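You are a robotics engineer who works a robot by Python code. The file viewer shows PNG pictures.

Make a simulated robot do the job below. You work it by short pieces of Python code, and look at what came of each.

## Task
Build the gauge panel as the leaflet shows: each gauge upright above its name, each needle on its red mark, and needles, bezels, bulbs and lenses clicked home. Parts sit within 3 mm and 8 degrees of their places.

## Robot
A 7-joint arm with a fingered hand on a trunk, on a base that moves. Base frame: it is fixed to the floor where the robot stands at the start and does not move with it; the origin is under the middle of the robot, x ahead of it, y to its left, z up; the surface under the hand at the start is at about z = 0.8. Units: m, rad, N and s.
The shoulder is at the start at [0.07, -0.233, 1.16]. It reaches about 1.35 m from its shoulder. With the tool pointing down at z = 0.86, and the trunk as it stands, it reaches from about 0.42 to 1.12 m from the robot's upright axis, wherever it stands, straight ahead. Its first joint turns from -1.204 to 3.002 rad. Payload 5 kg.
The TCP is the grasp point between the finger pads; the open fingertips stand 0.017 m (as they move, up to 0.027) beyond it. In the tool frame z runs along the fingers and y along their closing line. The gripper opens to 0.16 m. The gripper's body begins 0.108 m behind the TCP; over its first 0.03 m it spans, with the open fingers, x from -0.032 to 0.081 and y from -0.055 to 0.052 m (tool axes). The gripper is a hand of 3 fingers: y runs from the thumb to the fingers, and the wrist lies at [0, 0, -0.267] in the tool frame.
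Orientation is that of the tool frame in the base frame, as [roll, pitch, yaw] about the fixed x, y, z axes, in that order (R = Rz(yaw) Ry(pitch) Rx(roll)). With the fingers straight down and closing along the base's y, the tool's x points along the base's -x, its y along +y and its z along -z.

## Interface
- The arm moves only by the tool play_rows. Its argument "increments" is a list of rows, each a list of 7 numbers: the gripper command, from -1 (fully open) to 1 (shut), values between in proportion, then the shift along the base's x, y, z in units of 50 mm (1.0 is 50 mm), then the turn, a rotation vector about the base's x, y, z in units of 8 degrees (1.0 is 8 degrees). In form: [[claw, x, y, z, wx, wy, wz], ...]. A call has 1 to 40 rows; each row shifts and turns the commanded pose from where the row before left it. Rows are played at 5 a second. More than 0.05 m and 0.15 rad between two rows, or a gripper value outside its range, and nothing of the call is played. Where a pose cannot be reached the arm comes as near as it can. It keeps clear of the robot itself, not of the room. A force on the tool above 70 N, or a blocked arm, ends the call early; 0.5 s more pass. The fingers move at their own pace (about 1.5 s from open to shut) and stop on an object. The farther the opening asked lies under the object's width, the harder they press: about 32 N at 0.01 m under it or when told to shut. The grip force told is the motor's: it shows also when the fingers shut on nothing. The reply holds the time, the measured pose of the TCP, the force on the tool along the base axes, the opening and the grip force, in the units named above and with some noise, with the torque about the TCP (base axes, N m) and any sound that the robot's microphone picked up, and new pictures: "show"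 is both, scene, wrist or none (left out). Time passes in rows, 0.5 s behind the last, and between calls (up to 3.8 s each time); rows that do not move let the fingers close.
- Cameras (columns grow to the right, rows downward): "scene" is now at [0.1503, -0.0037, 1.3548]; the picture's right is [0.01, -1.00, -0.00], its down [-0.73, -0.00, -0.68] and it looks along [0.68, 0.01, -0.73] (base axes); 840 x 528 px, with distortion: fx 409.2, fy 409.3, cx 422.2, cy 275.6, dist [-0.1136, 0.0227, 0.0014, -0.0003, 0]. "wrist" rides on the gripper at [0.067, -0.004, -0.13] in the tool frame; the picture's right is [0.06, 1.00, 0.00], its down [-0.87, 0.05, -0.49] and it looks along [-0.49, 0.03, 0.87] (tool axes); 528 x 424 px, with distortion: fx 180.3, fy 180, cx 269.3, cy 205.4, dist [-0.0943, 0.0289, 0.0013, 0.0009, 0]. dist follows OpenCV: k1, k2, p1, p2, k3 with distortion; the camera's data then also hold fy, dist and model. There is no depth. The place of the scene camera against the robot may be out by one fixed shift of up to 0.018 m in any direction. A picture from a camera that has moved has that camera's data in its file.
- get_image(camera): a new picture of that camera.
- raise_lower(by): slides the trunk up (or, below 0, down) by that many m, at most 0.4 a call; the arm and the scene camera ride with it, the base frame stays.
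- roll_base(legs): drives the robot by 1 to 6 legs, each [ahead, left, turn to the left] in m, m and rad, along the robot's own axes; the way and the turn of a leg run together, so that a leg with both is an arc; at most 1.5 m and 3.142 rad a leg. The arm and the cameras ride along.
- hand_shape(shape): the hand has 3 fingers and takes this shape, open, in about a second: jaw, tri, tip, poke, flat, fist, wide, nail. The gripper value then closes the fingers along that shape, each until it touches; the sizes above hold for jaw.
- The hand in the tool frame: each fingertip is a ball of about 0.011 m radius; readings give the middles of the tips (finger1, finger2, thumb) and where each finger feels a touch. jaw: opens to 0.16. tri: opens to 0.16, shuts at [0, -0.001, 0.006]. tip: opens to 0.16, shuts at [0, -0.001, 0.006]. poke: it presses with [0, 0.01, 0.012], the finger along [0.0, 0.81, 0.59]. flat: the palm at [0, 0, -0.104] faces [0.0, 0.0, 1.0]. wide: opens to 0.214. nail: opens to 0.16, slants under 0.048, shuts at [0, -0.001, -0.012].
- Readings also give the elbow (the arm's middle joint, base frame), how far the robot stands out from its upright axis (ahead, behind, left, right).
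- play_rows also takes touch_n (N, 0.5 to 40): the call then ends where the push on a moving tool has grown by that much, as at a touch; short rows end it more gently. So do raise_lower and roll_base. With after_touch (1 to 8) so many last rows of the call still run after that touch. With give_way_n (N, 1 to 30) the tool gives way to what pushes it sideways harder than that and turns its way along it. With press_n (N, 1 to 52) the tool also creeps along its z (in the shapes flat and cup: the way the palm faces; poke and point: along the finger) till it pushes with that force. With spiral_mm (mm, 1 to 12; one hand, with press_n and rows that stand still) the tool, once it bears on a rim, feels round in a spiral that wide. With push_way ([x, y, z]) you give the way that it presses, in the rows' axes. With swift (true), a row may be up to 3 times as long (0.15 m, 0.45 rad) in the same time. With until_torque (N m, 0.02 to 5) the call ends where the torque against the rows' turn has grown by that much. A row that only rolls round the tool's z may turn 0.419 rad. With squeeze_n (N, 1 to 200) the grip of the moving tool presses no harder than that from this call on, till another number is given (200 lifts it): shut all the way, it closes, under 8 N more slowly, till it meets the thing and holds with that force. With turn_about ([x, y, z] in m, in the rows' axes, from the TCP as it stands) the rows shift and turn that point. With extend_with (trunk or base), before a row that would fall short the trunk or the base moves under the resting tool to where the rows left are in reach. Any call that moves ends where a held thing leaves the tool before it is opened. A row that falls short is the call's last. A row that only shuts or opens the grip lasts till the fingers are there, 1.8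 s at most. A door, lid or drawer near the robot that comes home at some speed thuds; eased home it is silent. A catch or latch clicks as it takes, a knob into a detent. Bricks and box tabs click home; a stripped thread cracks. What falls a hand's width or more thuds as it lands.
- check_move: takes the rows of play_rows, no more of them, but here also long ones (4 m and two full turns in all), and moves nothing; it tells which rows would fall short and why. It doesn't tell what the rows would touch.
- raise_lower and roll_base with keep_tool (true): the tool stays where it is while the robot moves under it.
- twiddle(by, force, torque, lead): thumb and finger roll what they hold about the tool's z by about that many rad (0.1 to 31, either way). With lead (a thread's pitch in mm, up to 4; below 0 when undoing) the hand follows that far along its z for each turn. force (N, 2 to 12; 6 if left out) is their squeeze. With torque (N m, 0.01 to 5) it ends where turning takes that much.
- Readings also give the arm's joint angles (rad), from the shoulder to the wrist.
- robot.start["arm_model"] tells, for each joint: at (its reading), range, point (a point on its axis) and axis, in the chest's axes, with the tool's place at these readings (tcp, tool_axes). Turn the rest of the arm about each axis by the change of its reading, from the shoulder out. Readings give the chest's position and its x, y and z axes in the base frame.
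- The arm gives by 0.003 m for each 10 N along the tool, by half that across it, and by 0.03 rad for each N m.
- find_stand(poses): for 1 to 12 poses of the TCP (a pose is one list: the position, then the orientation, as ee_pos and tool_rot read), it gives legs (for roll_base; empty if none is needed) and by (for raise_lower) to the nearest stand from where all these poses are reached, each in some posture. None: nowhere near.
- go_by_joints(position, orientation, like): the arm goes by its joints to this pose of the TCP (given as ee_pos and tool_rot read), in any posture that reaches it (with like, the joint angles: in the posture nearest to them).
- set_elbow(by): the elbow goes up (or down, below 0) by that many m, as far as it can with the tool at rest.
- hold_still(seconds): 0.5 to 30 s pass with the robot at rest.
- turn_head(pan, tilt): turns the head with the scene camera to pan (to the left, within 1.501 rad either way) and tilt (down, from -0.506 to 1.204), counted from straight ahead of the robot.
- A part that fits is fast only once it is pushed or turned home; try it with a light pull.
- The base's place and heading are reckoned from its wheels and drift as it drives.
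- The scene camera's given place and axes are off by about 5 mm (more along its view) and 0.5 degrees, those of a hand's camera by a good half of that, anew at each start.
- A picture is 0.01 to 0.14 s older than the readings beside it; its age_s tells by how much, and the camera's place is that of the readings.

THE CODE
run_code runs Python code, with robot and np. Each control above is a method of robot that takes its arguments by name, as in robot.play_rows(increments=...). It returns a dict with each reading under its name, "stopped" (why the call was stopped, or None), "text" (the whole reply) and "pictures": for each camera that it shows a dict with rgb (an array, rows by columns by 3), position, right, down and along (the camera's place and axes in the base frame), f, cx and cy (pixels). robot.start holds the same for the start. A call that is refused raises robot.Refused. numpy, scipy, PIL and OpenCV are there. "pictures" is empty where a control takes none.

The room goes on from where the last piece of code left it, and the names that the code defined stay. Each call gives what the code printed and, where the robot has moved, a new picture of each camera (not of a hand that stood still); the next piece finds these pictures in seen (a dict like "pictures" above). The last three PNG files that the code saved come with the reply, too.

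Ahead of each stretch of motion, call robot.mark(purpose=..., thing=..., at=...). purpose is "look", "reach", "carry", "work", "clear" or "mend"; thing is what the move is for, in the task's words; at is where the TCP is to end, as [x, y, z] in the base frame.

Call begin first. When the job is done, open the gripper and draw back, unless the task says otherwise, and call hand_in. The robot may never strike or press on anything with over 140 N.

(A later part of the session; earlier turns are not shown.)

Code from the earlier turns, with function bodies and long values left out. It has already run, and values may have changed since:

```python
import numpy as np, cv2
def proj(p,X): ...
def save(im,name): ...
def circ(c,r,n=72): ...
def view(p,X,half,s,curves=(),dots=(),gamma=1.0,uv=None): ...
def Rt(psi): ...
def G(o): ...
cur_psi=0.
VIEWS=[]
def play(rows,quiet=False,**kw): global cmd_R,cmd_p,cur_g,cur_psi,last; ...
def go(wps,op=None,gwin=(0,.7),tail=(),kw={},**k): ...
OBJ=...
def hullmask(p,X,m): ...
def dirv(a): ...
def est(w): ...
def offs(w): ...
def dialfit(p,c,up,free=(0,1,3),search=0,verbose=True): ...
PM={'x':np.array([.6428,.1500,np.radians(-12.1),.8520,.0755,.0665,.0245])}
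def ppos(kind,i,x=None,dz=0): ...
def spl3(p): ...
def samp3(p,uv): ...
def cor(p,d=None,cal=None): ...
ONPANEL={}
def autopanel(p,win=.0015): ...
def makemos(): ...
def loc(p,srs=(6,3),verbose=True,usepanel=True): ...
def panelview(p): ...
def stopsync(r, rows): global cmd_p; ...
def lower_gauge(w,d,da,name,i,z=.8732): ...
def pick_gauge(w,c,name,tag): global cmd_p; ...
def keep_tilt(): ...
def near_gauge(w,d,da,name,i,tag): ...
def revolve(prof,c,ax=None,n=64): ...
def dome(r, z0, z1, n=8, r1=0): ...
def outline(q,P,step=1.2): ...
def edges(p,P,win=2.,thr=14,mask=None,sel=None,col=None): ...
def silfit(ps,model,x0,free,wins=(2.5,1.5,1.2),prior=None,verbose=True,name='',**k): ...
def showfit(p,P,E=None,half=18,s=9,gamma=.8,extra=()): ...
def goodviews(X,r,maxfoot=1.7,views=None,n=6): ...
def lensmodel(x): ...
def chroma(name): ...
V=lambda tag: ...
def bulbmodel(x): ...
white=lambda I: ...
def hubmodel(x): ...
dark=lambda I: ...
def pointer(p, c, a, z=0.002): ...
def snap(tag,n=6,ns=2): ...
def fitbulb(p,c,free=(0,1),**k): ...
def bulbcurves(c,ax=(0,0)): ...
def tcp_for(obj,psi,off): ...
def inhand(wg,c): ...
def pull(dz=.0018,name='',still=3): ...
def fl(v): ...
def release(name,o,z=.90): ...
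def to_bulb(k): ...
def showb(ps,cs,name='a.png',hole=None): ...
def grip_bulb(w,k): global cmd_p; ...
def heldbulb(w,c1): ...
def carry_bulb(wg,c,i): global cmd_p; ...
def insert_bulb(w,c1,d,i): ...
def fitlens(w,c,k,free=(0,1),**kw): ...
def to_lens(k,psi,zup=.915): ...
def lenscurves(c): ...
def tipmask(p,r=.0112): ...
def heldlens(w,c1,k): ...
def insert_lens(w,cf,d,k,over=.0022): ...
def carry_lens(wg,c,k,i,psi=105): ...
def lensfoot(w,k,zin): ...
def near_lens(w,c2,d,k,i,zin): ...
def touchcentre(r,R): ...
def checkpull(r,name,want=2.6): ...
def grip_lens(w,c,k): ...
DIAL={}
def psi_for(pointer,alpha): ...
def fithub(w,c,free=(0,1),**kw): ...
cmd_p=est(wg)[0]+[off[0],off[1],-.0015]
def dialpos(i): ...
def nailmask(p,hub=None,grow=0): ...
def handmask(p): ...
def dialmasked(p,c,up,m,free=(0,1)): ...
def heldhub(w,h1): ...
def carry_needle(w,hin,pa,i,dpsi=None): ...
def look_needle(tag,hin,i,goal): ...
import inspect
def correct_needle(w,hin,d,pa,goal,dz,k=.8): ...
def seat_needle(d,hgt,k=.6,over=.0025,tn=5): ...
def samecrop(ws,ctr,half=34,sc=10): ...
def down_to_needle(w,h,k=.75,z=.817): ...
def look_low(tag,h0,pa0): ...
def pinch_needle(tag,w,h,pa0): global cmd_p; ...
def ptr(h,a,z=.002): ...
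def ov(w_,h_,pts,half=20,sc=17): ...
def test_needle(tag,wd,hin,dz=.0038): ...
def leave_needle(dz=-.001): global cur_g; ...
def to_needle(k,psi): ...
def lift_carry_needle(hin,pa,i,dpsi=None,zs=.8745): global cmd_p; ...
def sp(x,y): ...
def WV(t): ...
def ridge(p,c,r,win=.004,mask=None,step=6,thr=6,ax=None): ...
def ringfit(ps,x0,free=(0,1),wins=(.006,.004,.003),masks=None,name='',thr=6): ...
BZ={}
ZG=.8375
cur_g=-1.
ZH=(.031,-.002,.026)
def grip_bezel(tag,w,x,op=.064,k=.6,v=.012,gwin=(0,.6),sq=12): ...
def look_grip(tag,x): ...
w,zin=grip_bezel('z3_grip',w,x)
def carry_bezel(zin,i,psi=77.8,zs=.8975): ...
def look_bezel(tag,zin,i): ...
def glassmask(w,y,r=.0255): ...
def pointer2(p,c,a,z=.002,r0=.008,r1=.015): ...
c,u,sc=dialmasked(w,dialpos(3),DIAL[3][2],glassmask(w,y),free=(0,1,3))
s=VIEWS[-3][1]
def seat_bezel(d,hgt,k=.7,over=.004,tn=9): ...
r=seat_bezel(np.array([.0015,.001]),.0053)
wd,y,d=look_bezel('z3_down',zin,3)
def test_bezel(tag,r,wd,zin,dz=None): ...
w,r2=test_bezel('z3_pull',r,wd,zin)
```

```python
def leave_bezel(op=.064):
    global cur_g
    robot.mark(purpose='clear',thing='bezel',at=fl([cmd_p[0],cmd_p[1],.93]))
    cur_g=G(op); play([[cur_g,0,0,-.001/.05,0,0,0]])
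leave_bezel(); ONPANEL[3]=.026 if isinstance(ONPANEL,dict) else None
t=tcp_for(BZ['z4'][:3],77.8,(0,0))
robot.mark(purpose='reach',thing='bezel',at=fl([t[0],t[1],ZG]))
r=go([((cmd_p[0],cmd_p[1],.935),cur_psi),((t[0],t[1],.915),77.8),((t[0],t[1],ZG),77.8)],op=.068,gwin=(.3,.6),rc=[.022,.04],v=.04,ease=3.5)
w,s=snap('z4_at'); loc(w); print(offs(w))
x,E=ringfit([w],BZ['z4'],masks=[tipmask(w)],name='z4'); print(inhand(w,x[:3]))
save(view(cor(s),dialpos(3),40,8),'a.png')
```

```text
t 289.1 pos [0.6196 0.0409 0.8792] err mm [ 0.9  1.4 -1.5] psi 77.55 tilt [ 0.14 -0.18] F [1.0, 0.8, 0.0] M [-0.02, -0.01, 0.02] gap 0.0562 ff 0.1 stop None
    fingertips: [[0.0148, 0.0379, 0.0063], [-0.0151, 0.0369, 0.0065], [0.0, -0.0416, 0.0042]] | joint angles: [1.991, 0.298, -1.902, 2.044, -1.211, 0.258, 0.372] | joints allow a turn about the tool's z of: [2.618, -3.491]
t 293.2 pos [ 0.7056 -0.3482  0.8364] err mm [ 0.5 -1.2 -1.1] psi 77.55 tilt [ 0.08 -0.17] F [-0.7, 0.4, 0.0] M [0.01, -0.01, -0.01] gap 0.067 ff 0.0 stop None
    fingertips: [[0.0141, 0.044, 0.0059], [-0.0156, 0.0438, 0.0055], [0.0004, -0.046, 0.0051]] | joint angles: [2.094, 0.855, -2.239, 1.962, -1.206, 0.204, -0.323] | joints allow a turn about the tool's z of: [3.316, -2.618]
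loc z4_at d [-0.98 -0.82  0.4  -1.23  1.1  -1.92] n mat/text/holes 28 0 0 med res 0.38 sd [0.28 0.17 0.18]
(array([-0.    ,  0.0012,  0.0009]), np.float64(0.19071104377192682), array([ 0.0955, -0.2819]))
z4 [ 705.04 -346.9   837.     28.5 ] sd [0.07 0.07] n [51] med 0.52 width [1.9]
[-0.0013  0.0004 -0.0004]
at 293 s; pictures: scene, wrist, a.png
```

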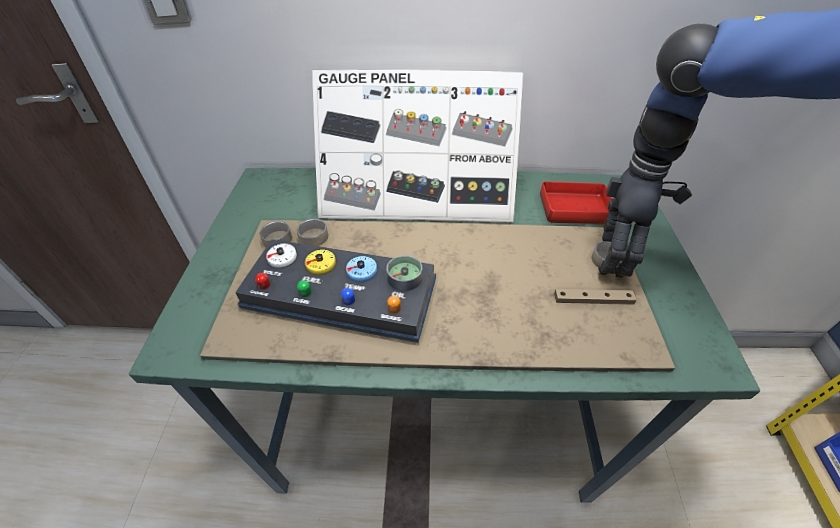

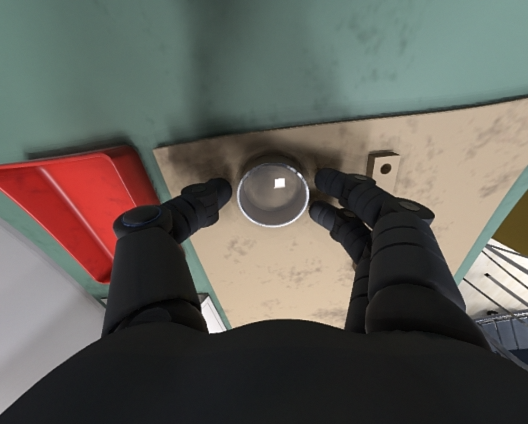

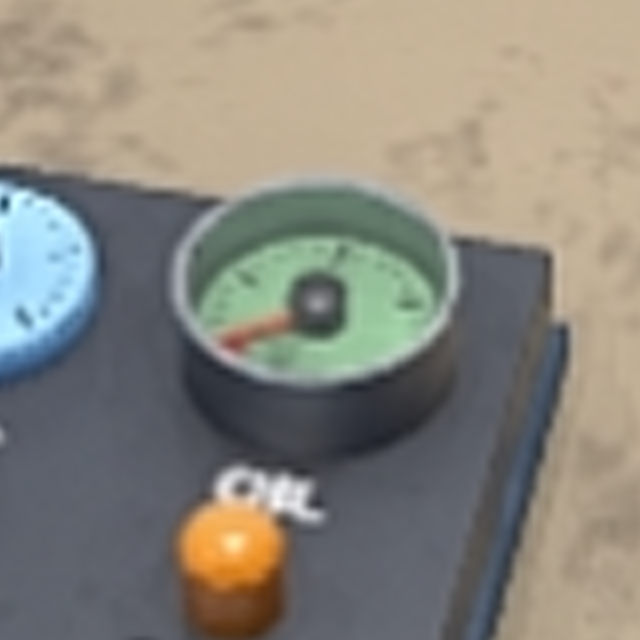

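```python
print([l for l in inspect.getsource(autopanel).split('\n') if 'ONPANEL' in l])
r=play([[1,0,0,0,0,0,0]],squeeze_n=12)
w,zin=look_grip('z4_grip',x)
ok=.047<r['finger_gap']<.055 and r['finger_force']>8
print(ok)
```

```text
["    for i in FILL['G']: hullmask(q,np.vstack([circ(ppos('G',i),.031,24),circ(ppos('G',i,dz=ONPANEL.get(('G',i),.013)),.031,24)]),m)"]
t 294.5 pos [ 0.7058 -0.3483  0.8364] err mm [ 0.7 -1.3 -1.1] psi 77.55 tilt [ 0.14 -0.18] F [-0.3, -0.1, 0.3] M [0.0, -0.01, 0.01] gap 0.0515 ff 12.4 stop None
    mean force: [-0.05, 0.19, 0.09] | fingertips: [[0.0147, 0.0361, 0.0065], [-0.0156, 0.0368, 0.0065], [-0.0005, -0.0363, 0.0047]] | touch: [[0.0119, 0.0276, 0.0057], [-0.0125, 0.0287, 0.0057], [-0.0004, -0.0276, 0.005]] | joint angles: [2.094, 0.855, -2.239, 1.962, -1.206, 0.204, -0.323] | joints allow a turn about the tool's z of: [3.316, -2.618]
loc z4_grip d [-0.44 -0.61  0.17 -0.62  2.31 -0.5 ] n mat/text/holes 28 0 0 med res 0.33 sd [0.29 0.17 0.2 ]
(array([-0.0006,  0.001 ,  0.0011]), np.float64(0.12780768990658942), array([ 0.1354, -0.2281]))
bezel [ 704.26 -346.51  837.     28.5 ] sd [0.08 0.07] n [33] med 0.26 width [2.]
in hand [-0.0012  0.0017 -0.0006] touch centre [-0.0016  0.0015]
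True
at 295 s; pictures: scene, wrist, a.png
```

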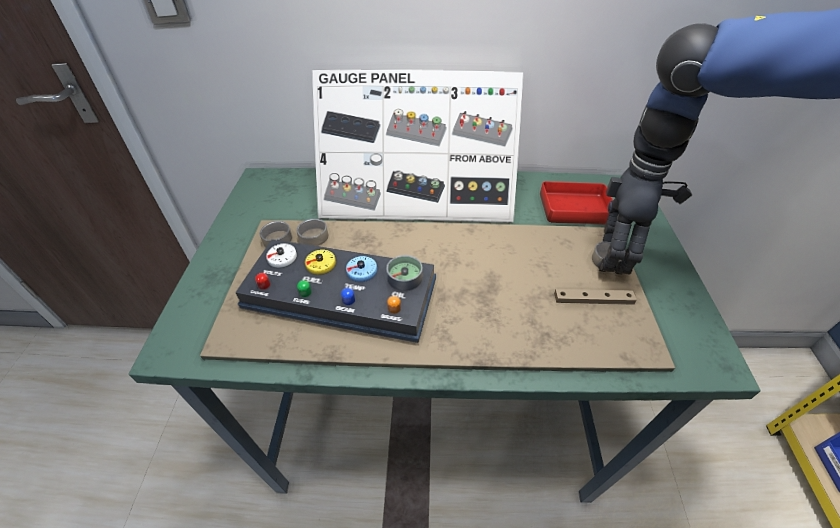

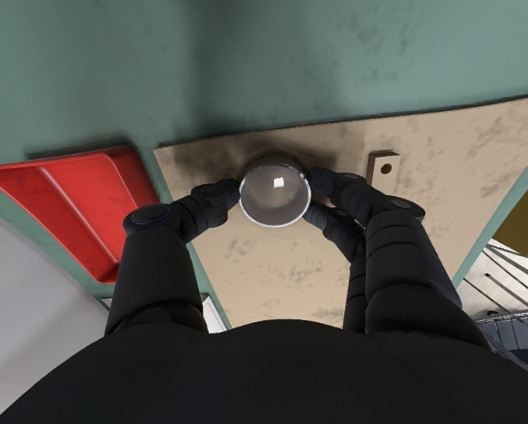

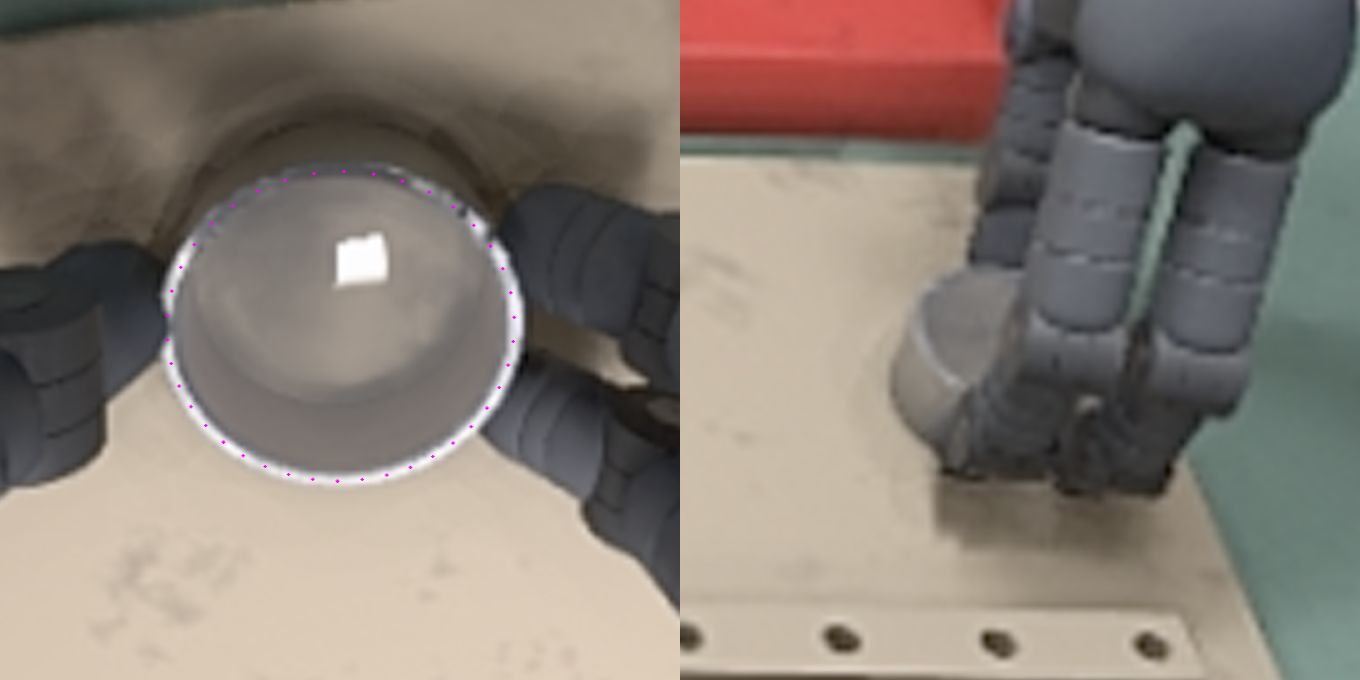

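```python
ONPANEL.clear(); ONPANEL[('G',3)]=.027; OBJ.pop('z4')
def look_bezel(tag,zin,i):
    w,s=snap(tag); w['held']=ZH; loc(w); print(offs(w)); P_,R_=est(w)
    x0=np.r_[P_+R_@zin,.0287]; y,E=ringfit([w],x0,wins=(.003,.003),masks=[tipmask(w)],name='bezel')
    y2,E=ringfit([w],y,free=(0,1,2),wins=(.003,),masks=[tipmask(w)],name='free z')
    c,u,sc=dialmasked(w,dialpos(i),DIAL[i][2],glassmask(w,y),free=(0,1,3)); hole=ppos('G',i,dz=.0117); print('dial',c,'up %.1f'%u,'hole',hole)
    y=(y+y2)/2; d=(c+hole)/2-y[:3]; hg=y[2]-.0242-c[2]; print('in hand',inhand(w,y[:3]),'bottom above face mm %.1f'%(hg*1e3),'shift',d[:2]*1e3); d[2]=0
    b=y[:3]-[0,0,.0242]
    save(np.hstack([view(cor(w),y[:3]-[0,0,.012],56,680/112,curves=[circ(y[:3],.0285,40),circ(b,.0295,40),circ(c,.0229,40)],gamma=.7)[:680,:680],view(cor(s),y[:3]-[0,0,.012],48,680/96,gamma=.7)[:680,:680]]),'a.png')
    return w,y,d,hg
carry_bezel(zin,2,zs=.8955); w,y,d,hg=look_bezel('z4_over',zin,2)
```

```text
t 298.4 pos [0.6369 0.1145 0.8949] err mm [ 0.8  0.6 -0.6] psi 77.56 tilt [0.01 0.03] F [0.3, -0.3, -0.7] M [0.02, 0.02, 0.01] gap 0.0515 ff 11.7 stop None
    fingertips: [[0.0147, 0.0361, 0.0065], [-0.0156, 0.0368, 0.0065], [-0.0005, -0.0363, 0.0047]] | touch: [[0.0118, 0.0283, 0.0063], [-0.0125, 0.0291, 0.0057], [0.0, -0.0283, 0.0051]] | joint angles: [2.028, 0.161, -1.915, 1.916, -1.173, 0.33, 0.389] | joints allow a turn about the tool's z of: [2.618, -3.665]
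loc z4_over d [-1.32 -0.91  1.25  3.34 -5.26 -0.96] n mat/text/holes 46 11 0 med res 0.63 sd [0.16 0.17 0.12]
(array([ 0.0005,  0.0001, -0.0012]), np.float64(0.19549962626632578), array([ 0.1268, -0.2761]))
bezel [634.21 115.38 897.27  28.7 ] sd [0.11 0.06] n [27] med 0.27 width [1.6]
free z [634.19 115.53 896.8   28.7 ] sd [0.1  0.13 0.32] n [27] med 0.15 width [1.6]
dial (masked) shift mm [ 0.34 -0.51  0.    0.22] score 0.81 seen 62%
dial [0.6351 0.1149 0.8659] up -15.0 hole [0.635  0.1152 0.8659]
in hand [-0.0013  0.0018 -0.0003] bottom above face mm 6.9 shift [ 0.8482 -0.3634]
at 298 s; pictures: scene, wrist, a.png
```

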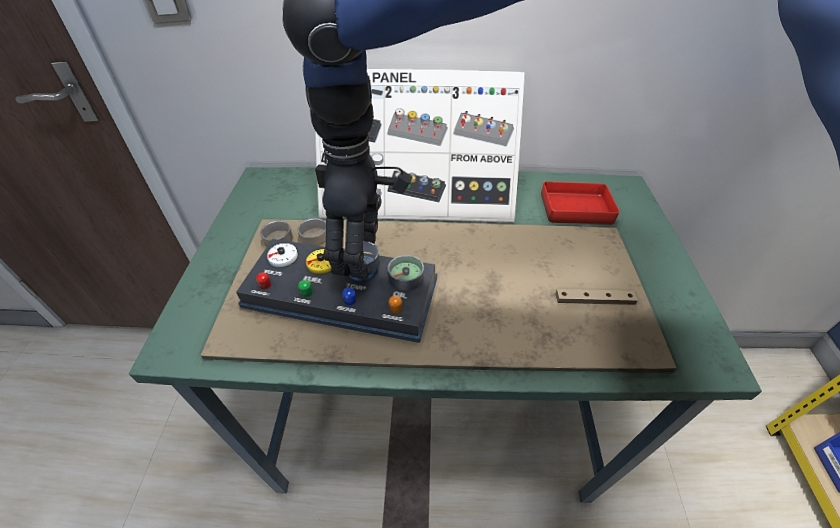

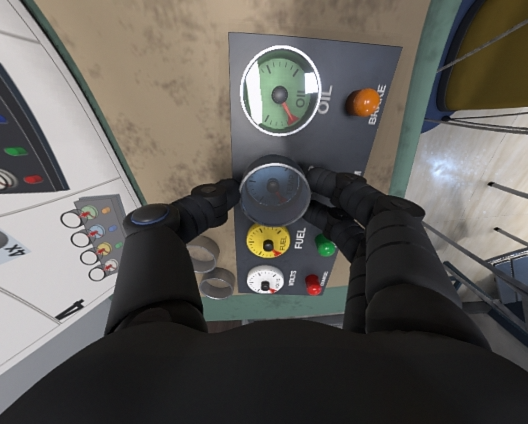

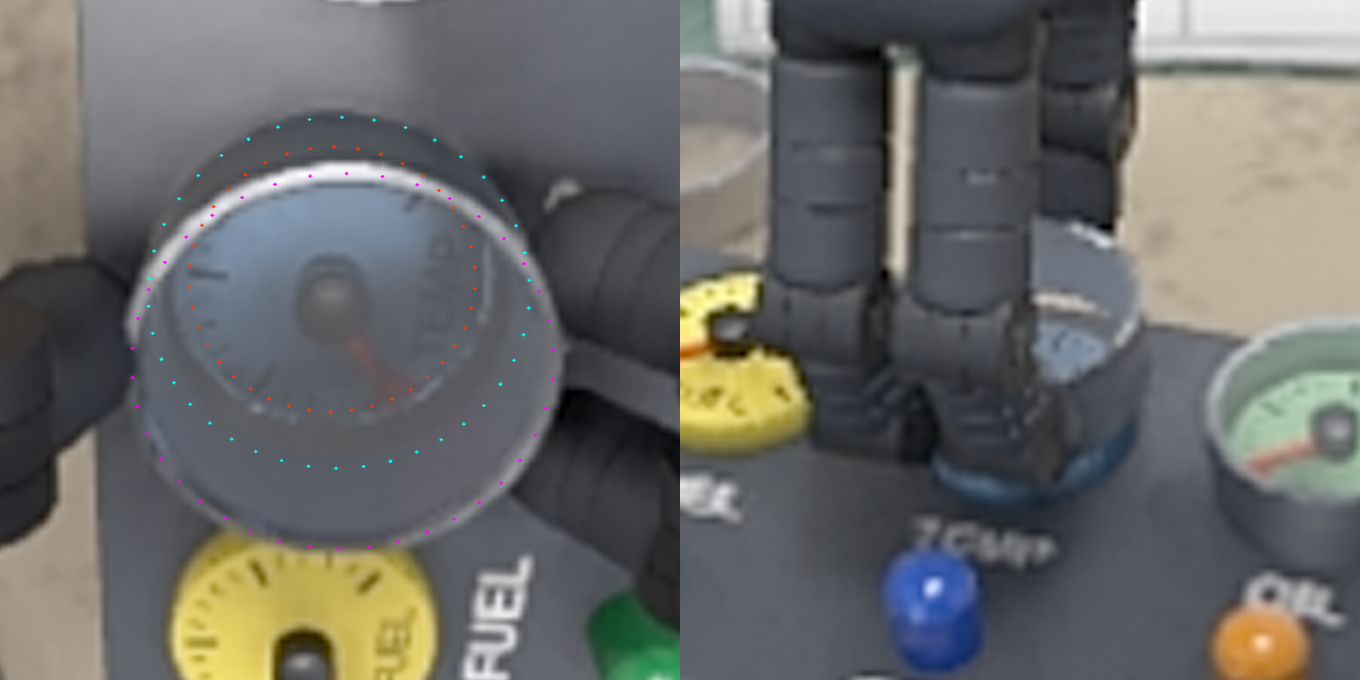

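```python
r=seat_bezel(np.array([.0007,-.0005]),hg,over=.003)
wd,y,d,hg=look_bezel('z4_down',zin,2)
if r['stopped']: cmd_p[2]=est(wd)[0][2]
if 'snap' in r['text']: w,r2=test_bezel('z4_pull',r,wd,zin)
```

```text
t 301.3 pos [0.6367 0.1152 0.8787] err mm [0.1 1.6 4.8] psi 77.56 tilt [0.01 0.03] F [-1.2, -0.8, 2.1] M [-0.02, 0.04, 0.01] gap 0.0514 ff 12.2 stop stopped in row 10: the force on the tool changed by as much as was asked; the commanded pose now lies on the row's line, as far along as the tool got
    fingertips: [[0.0147, 0.0361, 0.0065], [-0.0152, 0.0359, 0.0055], [-0.0002, -0.0371, 0.0043]] | touch: [[0.0126, 0.0282, 0.0065], [-0.0135, 0.0295, 0.0062], [0.0001, -0.0283, 0.004]] | joint angles: [2.012, 0.155, -1.936, 1.915, -1.154, 0.311, 0.391] | joints allow a turn about the tool's z of: [2.618, -3.665] | heard: snap | stopped in row 10: the force on the tool changed by as much as was asked; the commanded pose now lies on the row's line, as far along as the tool got
loc z4_down d [-1.04  0.6  -0.45  0.32 -3.8  -0.09] n mat/text/holes 42 14 0 med res 0.81 sd [0.12 0.13 0.1 ]
(array([ 0.0002, -0.0004, -0.0033]), np.float64(0.17864267559956204), array([ 0.1216, -0.2008]))
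bezel [634.88 115.57 877.76  28.7 ] sd [0.09 0.05] n [38] med 0.29 width [1.5]
free z [634.86 115.45 878.02  28.7 ] sd [0.09 0.11 0.2 ] n [38] med 0.16 width [1.5]
dial (masked) shift mm [ 0.51 -0.94  0.    0.32] score 0.83 seen 93%
dial [0.6352 0.1145 0.8659] up -14.9 hole [0.635  0.1152 0.8659]
in hand [-0.0012  0.0018 -0.0007] bottom above face mm -12.2 shift [ 0.2616 -0.6338]
t 302.3 pos [0.6368 0.1153 0.878 ] err mm [ 0.2  1.7 -1.8] psi 77.56 tilt [0.01 0.03] F [-0.3, 0.3, -4.8] M [0.02, 0.07, 0.01] gap 0.0514 ff 11.8 stop None
    mean force: [-0.36, 0.42, -4.1] | fingertips: [[0.0147, 0.0361, 0.0065], [-0.0153, 0.0374, 0.0055], [-0.0002, -0.0371, 0.0043]] | touch: [[0.0121, 0.0286, 0.0057], [-0.0128, 0.029, 0.0062], [0.0003, -0.0287, 0.0042]] | joint angles: [2.014, 0.155, -1.934, 1.916, -1.155, 0.311, 0.391] | joints allow a turn about the tool's z of: [2.618, -3.665]
loc z4_pull d [ 0.12 -0.72 -0.11  1.67 -3.58  0.74] n mat/text/holes 39 21 0 med res 0.77 sd [0.1  0.12 0.08]
(array([ 0.0004, -0.0003,  0.0021]), np.float64(0.17992642248775326), array([ 0.0956, -0.2545])) rose [-0.1237 -0.0831  0.5228]
at 302 s; pictures: scene, wrist, a.png
```

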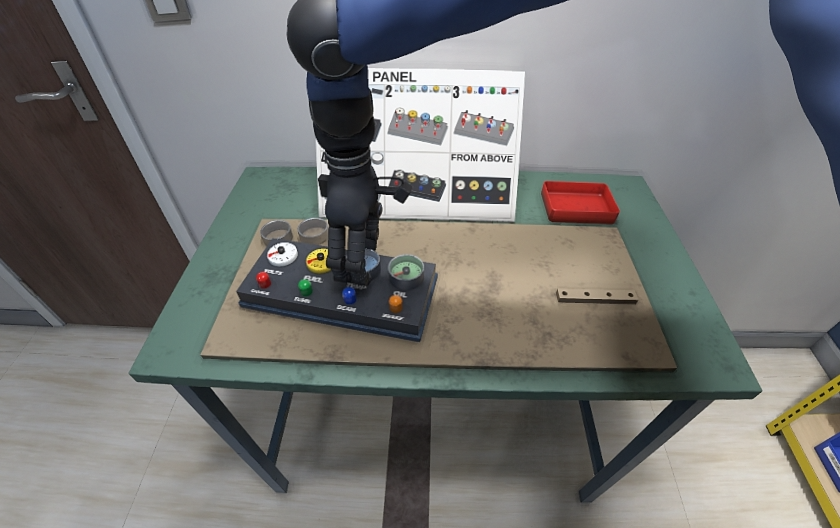

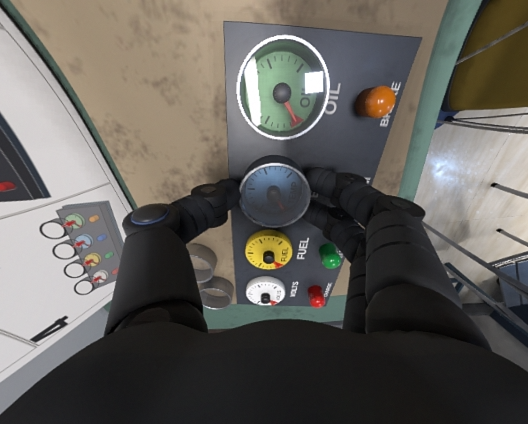

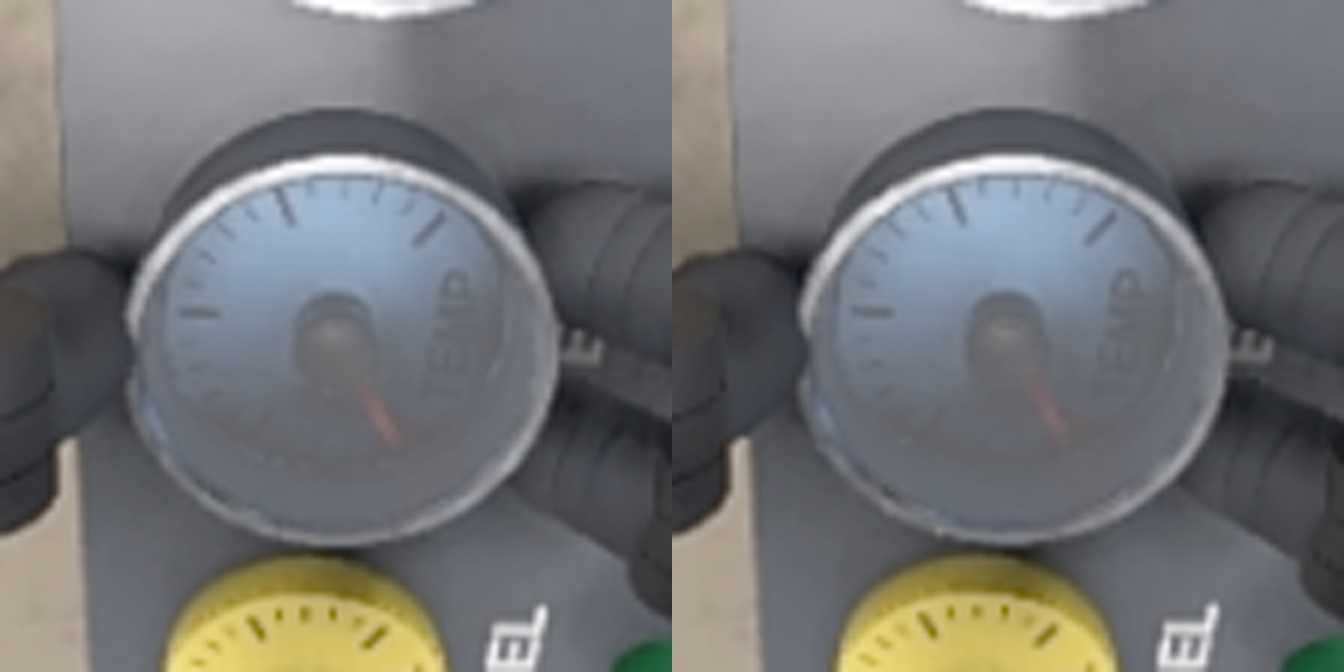

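```python
ONPANEL[('G',2)]=.027
u_=dirv(np.degrees(PM['x'][2])); l_=dirv(np.degrees(PM['x'][2])+90); C0=np.array([.715,.296,0])
def dbox(X,lo,hi):
    L=np.c_[(X-C0)@u_,(X-C0)@l_,X[:,2]]; return np.linalg.norm(np.maximum(0,np.maximum(np.array(lo)-L,L-np.array(hi))),axis=1)
def dcyl(X,c,r,z1):
    return np.hypot(np.maximum(0,np.linalg.norm(X[:,:2]-c[:2],axis=1)-r),np.maximum(0,X[:,2]-z1))
def clear(k,psi,others,yf=.0415):
    P_=np.r_[BZ[k][:2],ZG]; X=[];Rr=[]
    for tp in ([.015,yf,.006],[-.015,yf,.006],[0,-yf-.001,.005]):
        for s_ in np.linspace(0,.06,13): X.append(P_+Rt(psi)@(np.array(tp)+[0,np.sign(tp[1])*.58*s_,-s_])); Rr.append(.011+min(s_,.025)*.12)
    X=np.array(X); Rr=np.array(Rr)
    c=[(dbox(X,(-.13,-.311,.8),(0,0,.8542))-Rr).min(),(dbox(X,(-.136,-.317,.8),(.006,.006,.825))-Rr).min()]+[(dcyl(X,BZ[o],.0297,.837)-Rr).min() for o in others]
    return np.round(np.array(c)*1e3,1)
for k,o in (('z2',['z1']),('z1',['z2']),('z1',[]),('z2',[])):
    print(k,o,[(p,float(clear(k,p,o).min())) for p in range(0,185,5) if clear(k,p,o).min()>3])
```

```text
z2 ['z1'] [(130, 5.2), (135, 8.4), (140, 11.6), (145, 7.5), (150, 3.6)]
z1 ['z2'] [(45, 6.0), (50, 9.5), (55, 5.9)]
z1 [] [(0, 35.4), (5, 39.0), (10, 36.1), (15, 33.1), (20, 30.0), (25, 26.9), (30, 23.6), (35, 20.2), (40, 16.7), (45, 13.1), (50, 9.5), (55, 5.9), (160, 6.5), (165, 9.9), (170, 13.3), (175, 16.9), (180, 20.6)]
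z2 [] [(0, 25.3), (5, 20.7), (10, 16.4), (15, 12.4), (20, 8.8), (25, 5.5), (130, 5.2), (135, 8.4), (140, 12.0), (145, 16.0), (150, 20.2), (155, 24.7), (160, 28.7), (165, 32.2), (170, 35.8), (175, 39.4), (180, 40.0)]
at 302 s; pictures: none, as the robot has not moved
```

```python
def to_bezel(k,psi,op=.062):
    t=tcp_for(BZ[k][:3],psi,(0,0))
    robot.mark(purpose='reach',thing='bezel',at=fl([t[0],t[1],ZG]))
    go([((cmd_p[0],cmd_p[1],.93),cur_psi),((t[0],t[1],.925),psi),((t[0],t[1],.87),psi)],rc=[.02,.03],v=.036,ease=2.5)
    w,s=snap(k+'_hover'); loc(w); print(offs(w))
    x,E=ringfit([w],BZ[k],masks=[handmask(w)],name=k); print(inhand(w,x[:3]))
    save(cv2.resize(w['rgb'][60:330,100:450].astype(np.uint8),None,fx=3,fy=3,interpolation=cv2.INTER_CUBIC),'a.png')
    return w,x
leave_bezel(.063); w,x=to_bezel('z2',140.)
```

```text
t 303.0 pos [0.637  0.1149 0.8803] err mm [0.4 1.3 1.5] psi 77.56 tilt [-0.02 -0.09] F [-0.1, -0.3, 0.3] M [-0.03, -0.01, 0.0] gap 0.0562 ff 0.1 stop None
    fingertips: [[0.0149, 0.039, 0.006], [-0.0151, 0.0389, 0.0058], [-0.0001, -0.0399, 0.0051]] | joint angles: [2.016, 0.155, -1.932, 1.916, -1.155, 0.312, 0.391] | joints allow a turn about the tool's z of: [2.618, -3.665]
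t 306.2 pos [0.7688 0.2316 0.8712] err mm [ 0.3 -1.2  1.2] psi 139.78 tilt [ 0.31 -0.04] F [0.1, 0.0, 0.2] M [-0.01, 0.03, 0.03] gap 0.0625 ff 0.1 stop None
    fingertips: [[0.0148, 0.0424, 0.0056], [-0.0157, 0.0405, 0.0057], [0.0003, -0.0433, 0.0052]] | joint angles: [2.04, -0.122, -2.124, 1.442, -1.009, 0.531, -0.85] | joints allow a turn about the tool's z of: [4.014, -2.269]
loc z2_hover d [-0.6   0.78 -0.62  0.06 -0.26 -0.4 ] n mat/text/holes 73 0 0 med res 0.49 sd [0.14 0.13 0.12]
(array([ 0.0007,  0.0017, -0.0012]), np.float64(0.2521574425828135), array([ 0.3368, -0.142 ]))
z2 [768.7  233.01 837.    28.5 ] sd [0.06 0.06] n [58] med 0.25 width [2.]
[-0.0005 -0.0018  0.0342]
at 306 s; pictures: scene, wrist, a.png
```

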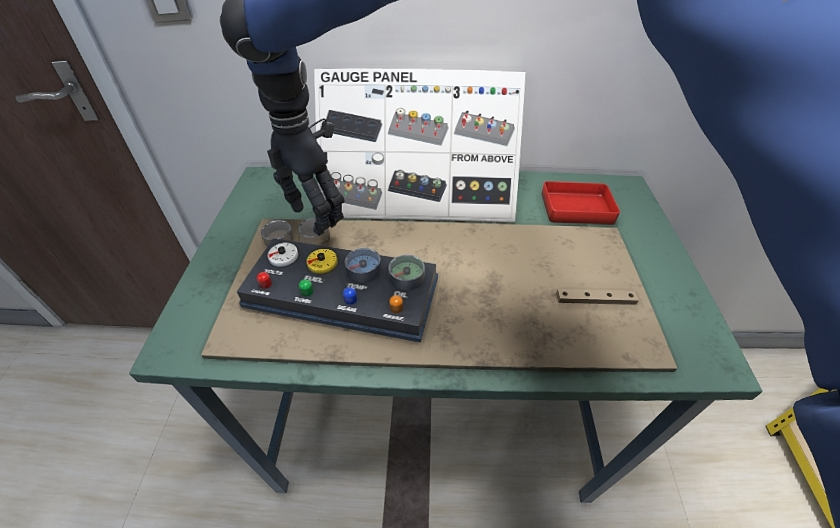

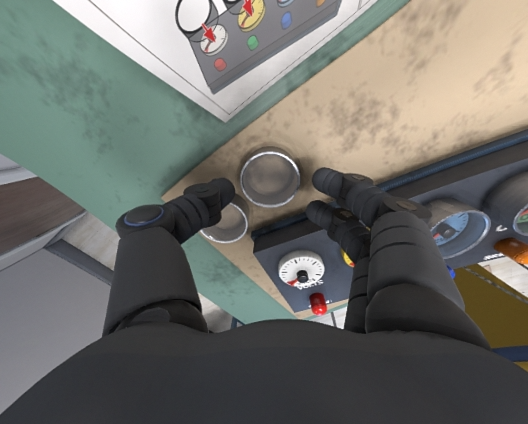

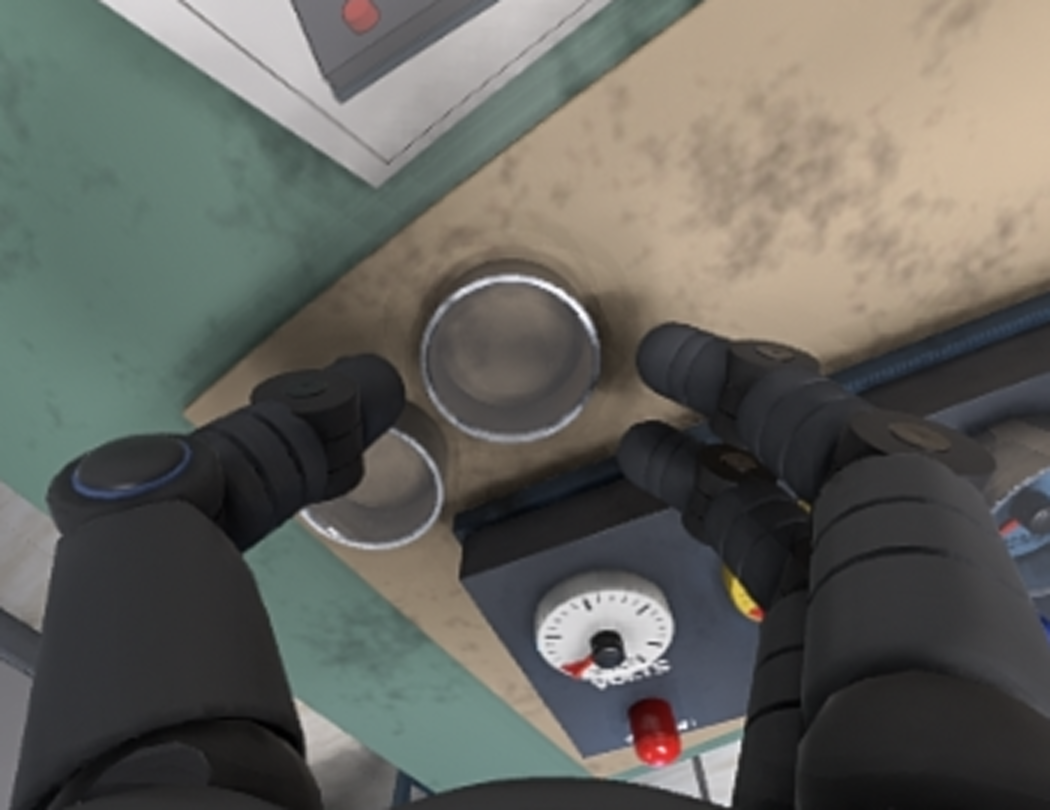

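```python
ZIN=(-.0005,.0005)
w,zin=grip_bezel('z2_grip',w,x,op=None,k=.5,v=.01)
```

```text
needed [1.5436 1.9753]
t 307.8 pos [0.7692 0.2358 0.8369] err mm [-0.1  2.  -0.3] psi 139.78 tilt [ 0.31 -0.04] F [0.3, 0.4, 0.3] M [0.01, 0.01, 0.03] gap 0.0625 ff 0.0 stop None
    fingertips: [[0.0148, 0.0424, 0.0056], [-0.0157, 0.0405, 0.0057], [0.0003, -0.0433, 0.0052]] | joint angles: [2.007, -0.14, -2.152, 1.433, -0.976, 0.504, -0.836] | joints allow a turn about the tool's z of: [4.014, -2.443]
t 309.0 pos [0.7693 0.2358 0.8369] err mm [ 0.   2.  -0.3] psi 139.78 tilt [0.35 0.01] F [0.8, 0.5, 0.3] M [0.01, -0.01, -0.01] gap 0.0518 ff 11.8 stop None
    mean force: [0.16, 0.03, 0.25] | fingertips: [[0.0155, 0.0369, 0.0058], [-0.0161, 0.0359, 0.006], [0.0002, -0.0367, 0.0044]] | touch: [[0.0134, 0.0284, 0.0067], [-0.0116, 0.0286, 0.0068], [0.0, -0.0277, 0.0041]] | joint angles: [2.007, -0.14, -2.152, 1.433, -0.976, 0.504, -0.836] | joints allow a turn about the tool's z of: [4.014, -2.443]
loc z2_grip d [ 0.59  0.87  0.17  2.29 -1.75  0.94] n mat/text/holes 59 0 0 med res 0.59 sd [0.15 0.14 0.14]
(array([ 0.0009, -0.0017,  0.0006]), np.float64(0.27350361096065967), array([ 0.402 , -0.2017]))
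bezel [768.5  233.11 837.    28.5 ] sd [0.07 0.1 ] n [41] med 0.69 width [1.9]
in hand [ 0.0016  0.0017 -0.0005] touch centre [0.0007 0.0018]
at 309 s; pictures: scene, wrist, a.png
```

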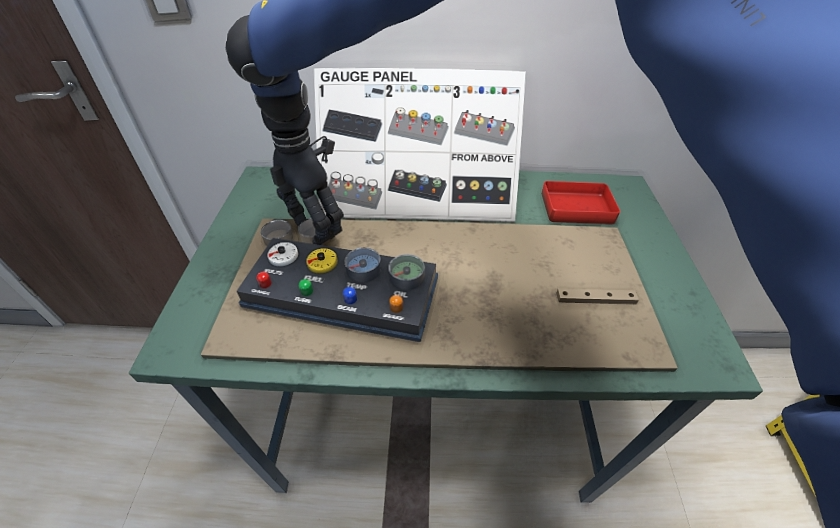

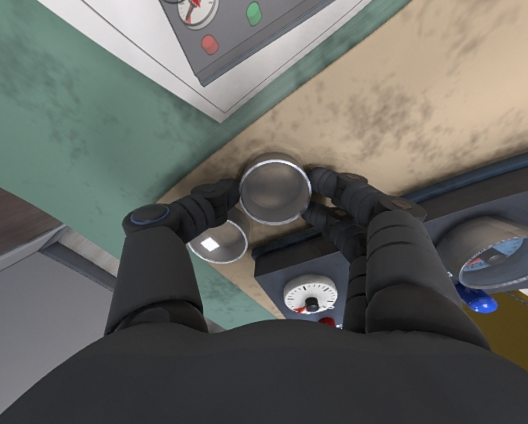

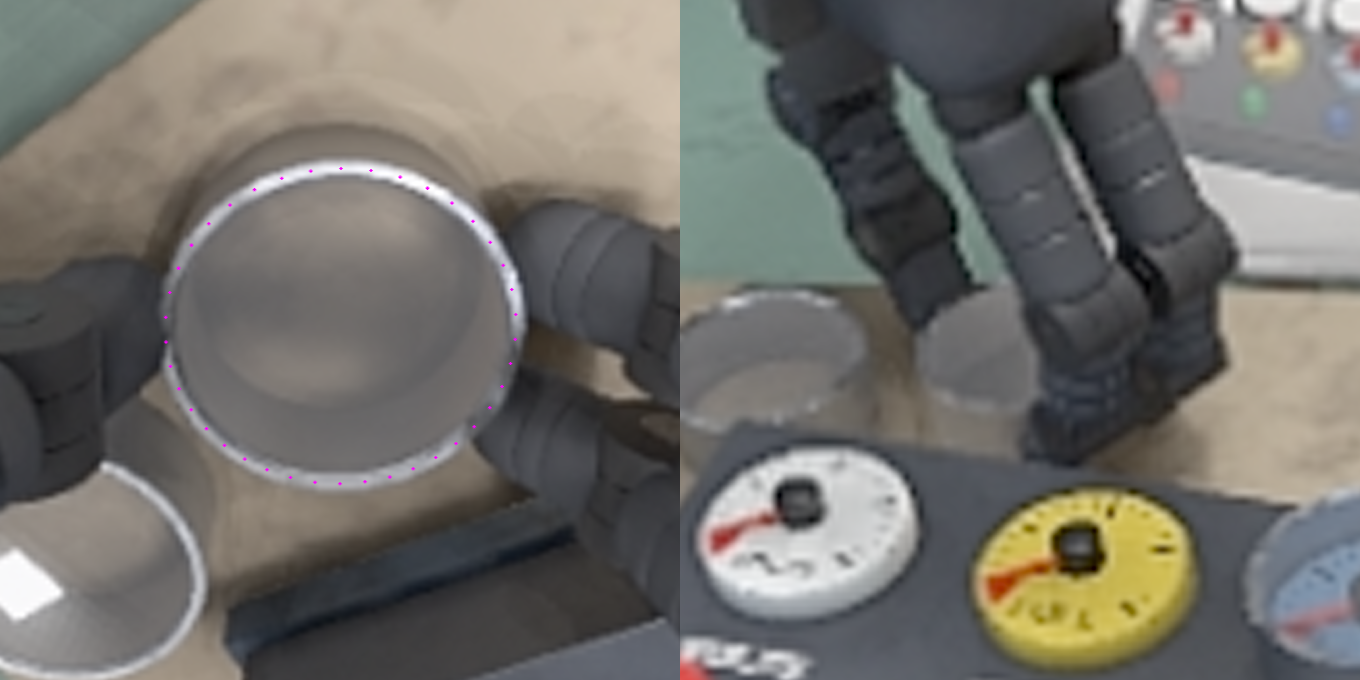

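```python
OBJ.pop('z2'); carry_bezel(zin,1,zs=.8955); w,y,d,hg=look_bezel('z2_over',zin,1)
c_,u_,_,sc_=dialfit(w,dialpos(0),DIAL[0][2]); print('VOLTS pointer',pointer2(w,c_,u_+125,r0=.011,r1=.016))
save(view(cor(w),dialpos(0),30,11),'b.png')
```

```text
t 311.9 pos [0.6551 0.1911 0.8943] err mm [ 2.   0.3 -1.2] psi 77.50 tilt [-0.32 -0.14] F [-0.1, 0.0, -0.5] M [-0.04, 0.03, -0.01] gap 0.0518 ff 12.0 stop None
    fingertips: [[0.0155, 0.0369, 0.0058], [-0.0161, 0.0359, 0.006], [0.0002, -0.0367, 0.0044]] | touch: [[0.0128, 0.0295, 0.0056], [-0.0124, 0.0281, 0.0065], [0.0006, -0.0286, 0.0032]] | joint angles: [1.998, 0.031, -1.89, 1.759, -1.199, 0.358, 0.374] | joints allow a turn about the tool's z of: [2.618, -3.665]
loc z2_over d [-0.24  0.93  1.29  0.42  1.2  -0.09] n mat/text/holes 68 6 0 med res 0.42 sd [0.11 0.16 0.05]
(array([-0.0011, -0.0002, -0.0004]), np.float64(0.3873353002682336), array([-0.246 , -0.0397]))
bezel [652.   190.01 896.37  28.7 ] sd [0.09 0.06] n [34] med 0.33 width [1.9]
free z [652.03 190.09 896.13  28.7 ] sd [0.1  0.12 0.28] n [34] med 0.32 width [1.9]
dial (masked) shift mm [ 0.4  -0.26  0.   -0.08] score 0.89 seen 66%
dial [0.6515 0.1893 0.8659] up -11.5 hole [0.6511 0.1895 0.8659]
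in hand [ 0.0014  0.0019 -0.0004] bottom above face mm 6.1 shift [-0.7044 -0.6421]
dialfit [0.6675 0.2626 0.8659] up -12.30 tilt [0. 0.] score 0.93
VOLTS pointer 112.58688949125589
at 312 s; pictures: scene, wrist, a.png, b.png
```

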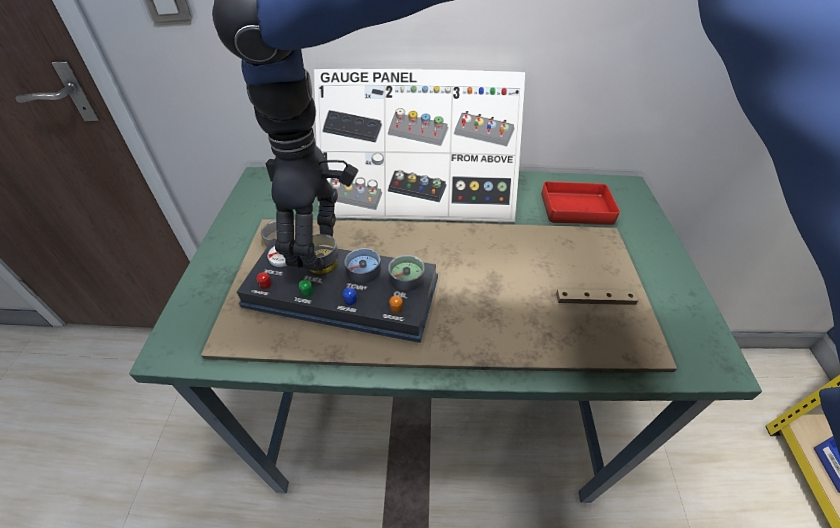

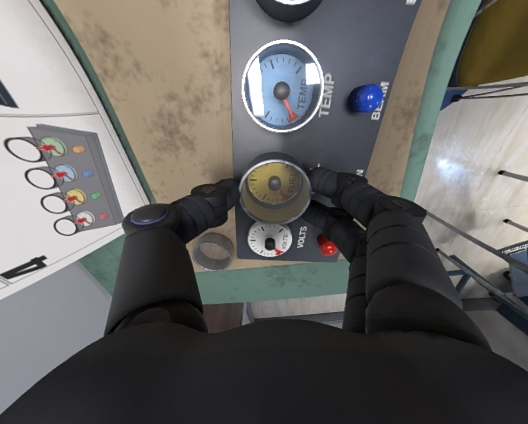

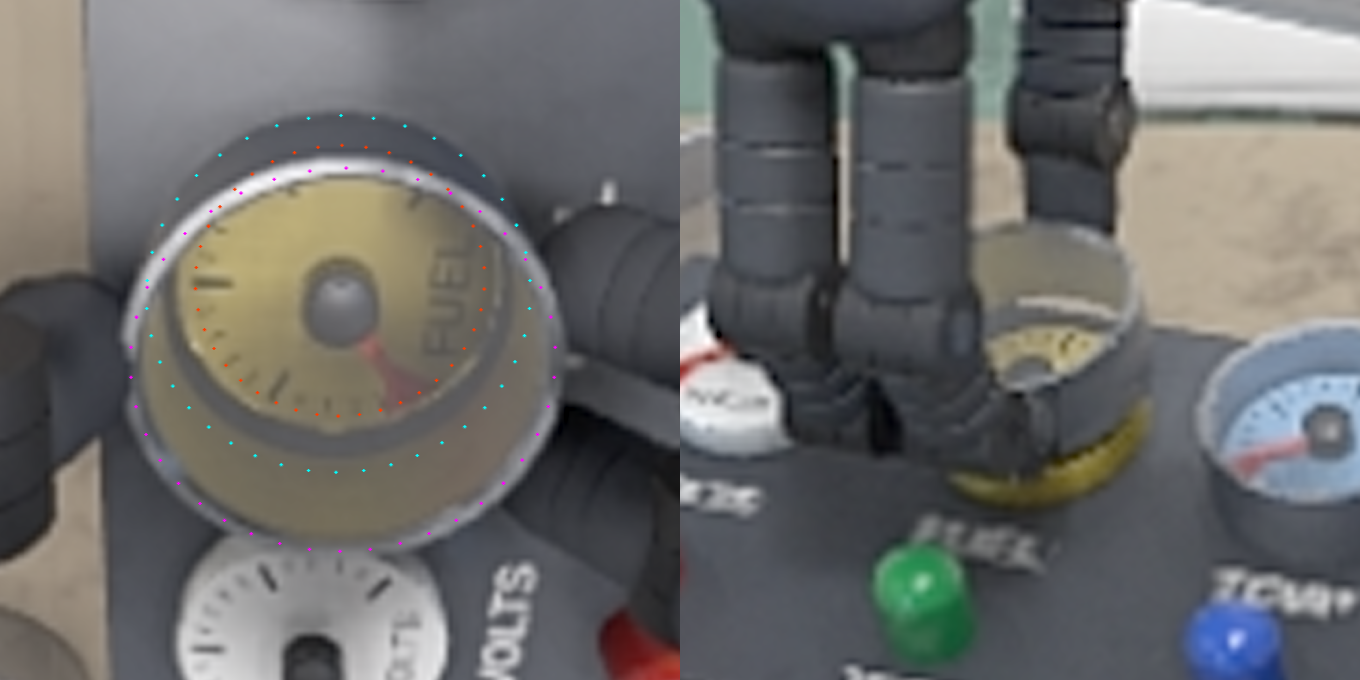

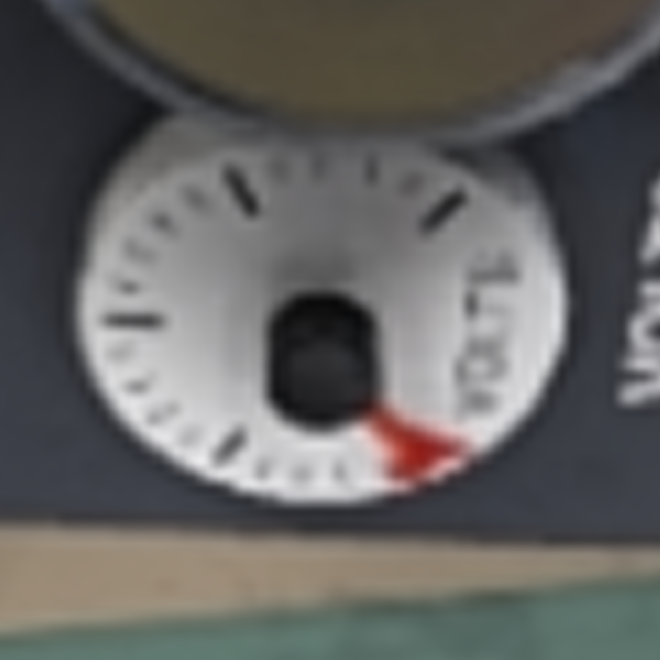

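```python
r=seat_bezel(np.array([-.0005,-.0007]),hg,over=.003)
wd,y,d,hg=look_bezel('z2_down',zin,1)
if r['stopped']: cmd_p[2]=est(wd)[0][2]
if 'snap' in r['text']: w,r2=test_bezel('z2_pull',r,wd,zin)
```

```text
t 314.0 pos [0.6531 0.1908 0.8771] err mm [0.3 0.5 2.4] psi 77.50 tilt [-0.2  -0.11] F [2.1, 2.2, 6.0] M [0.0, 0.0, -0.01] gap 0.0523 ff 12.2 stop None
    fingertips: [[0.0146, 0.0361, 0.0052], [-0.0153, 0.035, 0.0055], [0.0002, -0.0367, 0.0044]] | touch: [[0.0131, 0.0283, 0.0065], [-0.0119, 0.0283, 0.0055], [-0.0007, -0.0278, 0.0042]] | joint angles: [1.976, 0.028, -1.899, 1.761, -1.189, 0.333, 0.377] | joints allow a turn about the tool's z of: [2.618, -3.665] | heard: snap
loc z2_down d [-0.99 -0.55  0.73  0.02  1.36  2.47] n mat/text/holes 63 10 0 med res 0.49 sd [0.14 0.14 0.1 ]
(array([-0.    , -0.0002, -0.003 ]), np.float64(0.21204125738394453), array([-0.0869, -0.1417]))
bezel [651.08 189.71 878.1   28.7 ] sd [0.11 0.08] n [42] med 0.73 width [1.9]
free z [650.97 189.44 878.79  28.7 ] sd [0.09 0.11 0.22] n [42] med 0.32 width [1.9]
dial (masked) shift mm [-0.18 -0.72  0.   -0.17] score 0.90 seen 93%
dial [0.6509 0.1889 0.8659] up -11.6 hole [0.6511 0.1895 0.8659]
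in hand [ 0.0013  0.0015 -0.0008] bottom above face mm -11.7 shift [-0.0036 -0.3925]
t 315.0 pos [0.6536 0.1898 0.878 ] err mm [ 0.4 -1.  -1.1] psi 77.61 tilt [-0.31 -0.08] F [0.9, 2.6, -3.8] M [0.05, 0.02, 0.01] gap 0.0523 ff 11.7 stop None
    mean force: [0.59, 2.48, -4.07] | fingertips: [[0.0146, 0.0373, 0.006], [-0.0152, 0.0358, 0.0064], [0.0002, -0.0367, 0.0044]] | touch: [[0.0128, 0.0295, 0.0065], [-0.0121, 0.0276, 0.0052], [0.0006, -0.0277, 0.0042]] | joint angles: [1.977, 0.03, -1.899, 1.763, -1.19, 0.335, 0.377] | joints allow a turn about the tool's z of: [2.618, -3.665]
loc z2_pull d [-0.96  0.98 -0.33 -0.26  2.    0.92] n mat/text/holes 65 8 0 med res 0.50 sd [0.13 0.15 0.1 ]
(array([0.0003, 0.0001, 0.0009]), np.float64(0.2351864848539975), array([-0.1454, -0.068 ])) rose [0.1969 0.1963 0.5602]
at 315 s; pictures: scene, wrist, a.png
```

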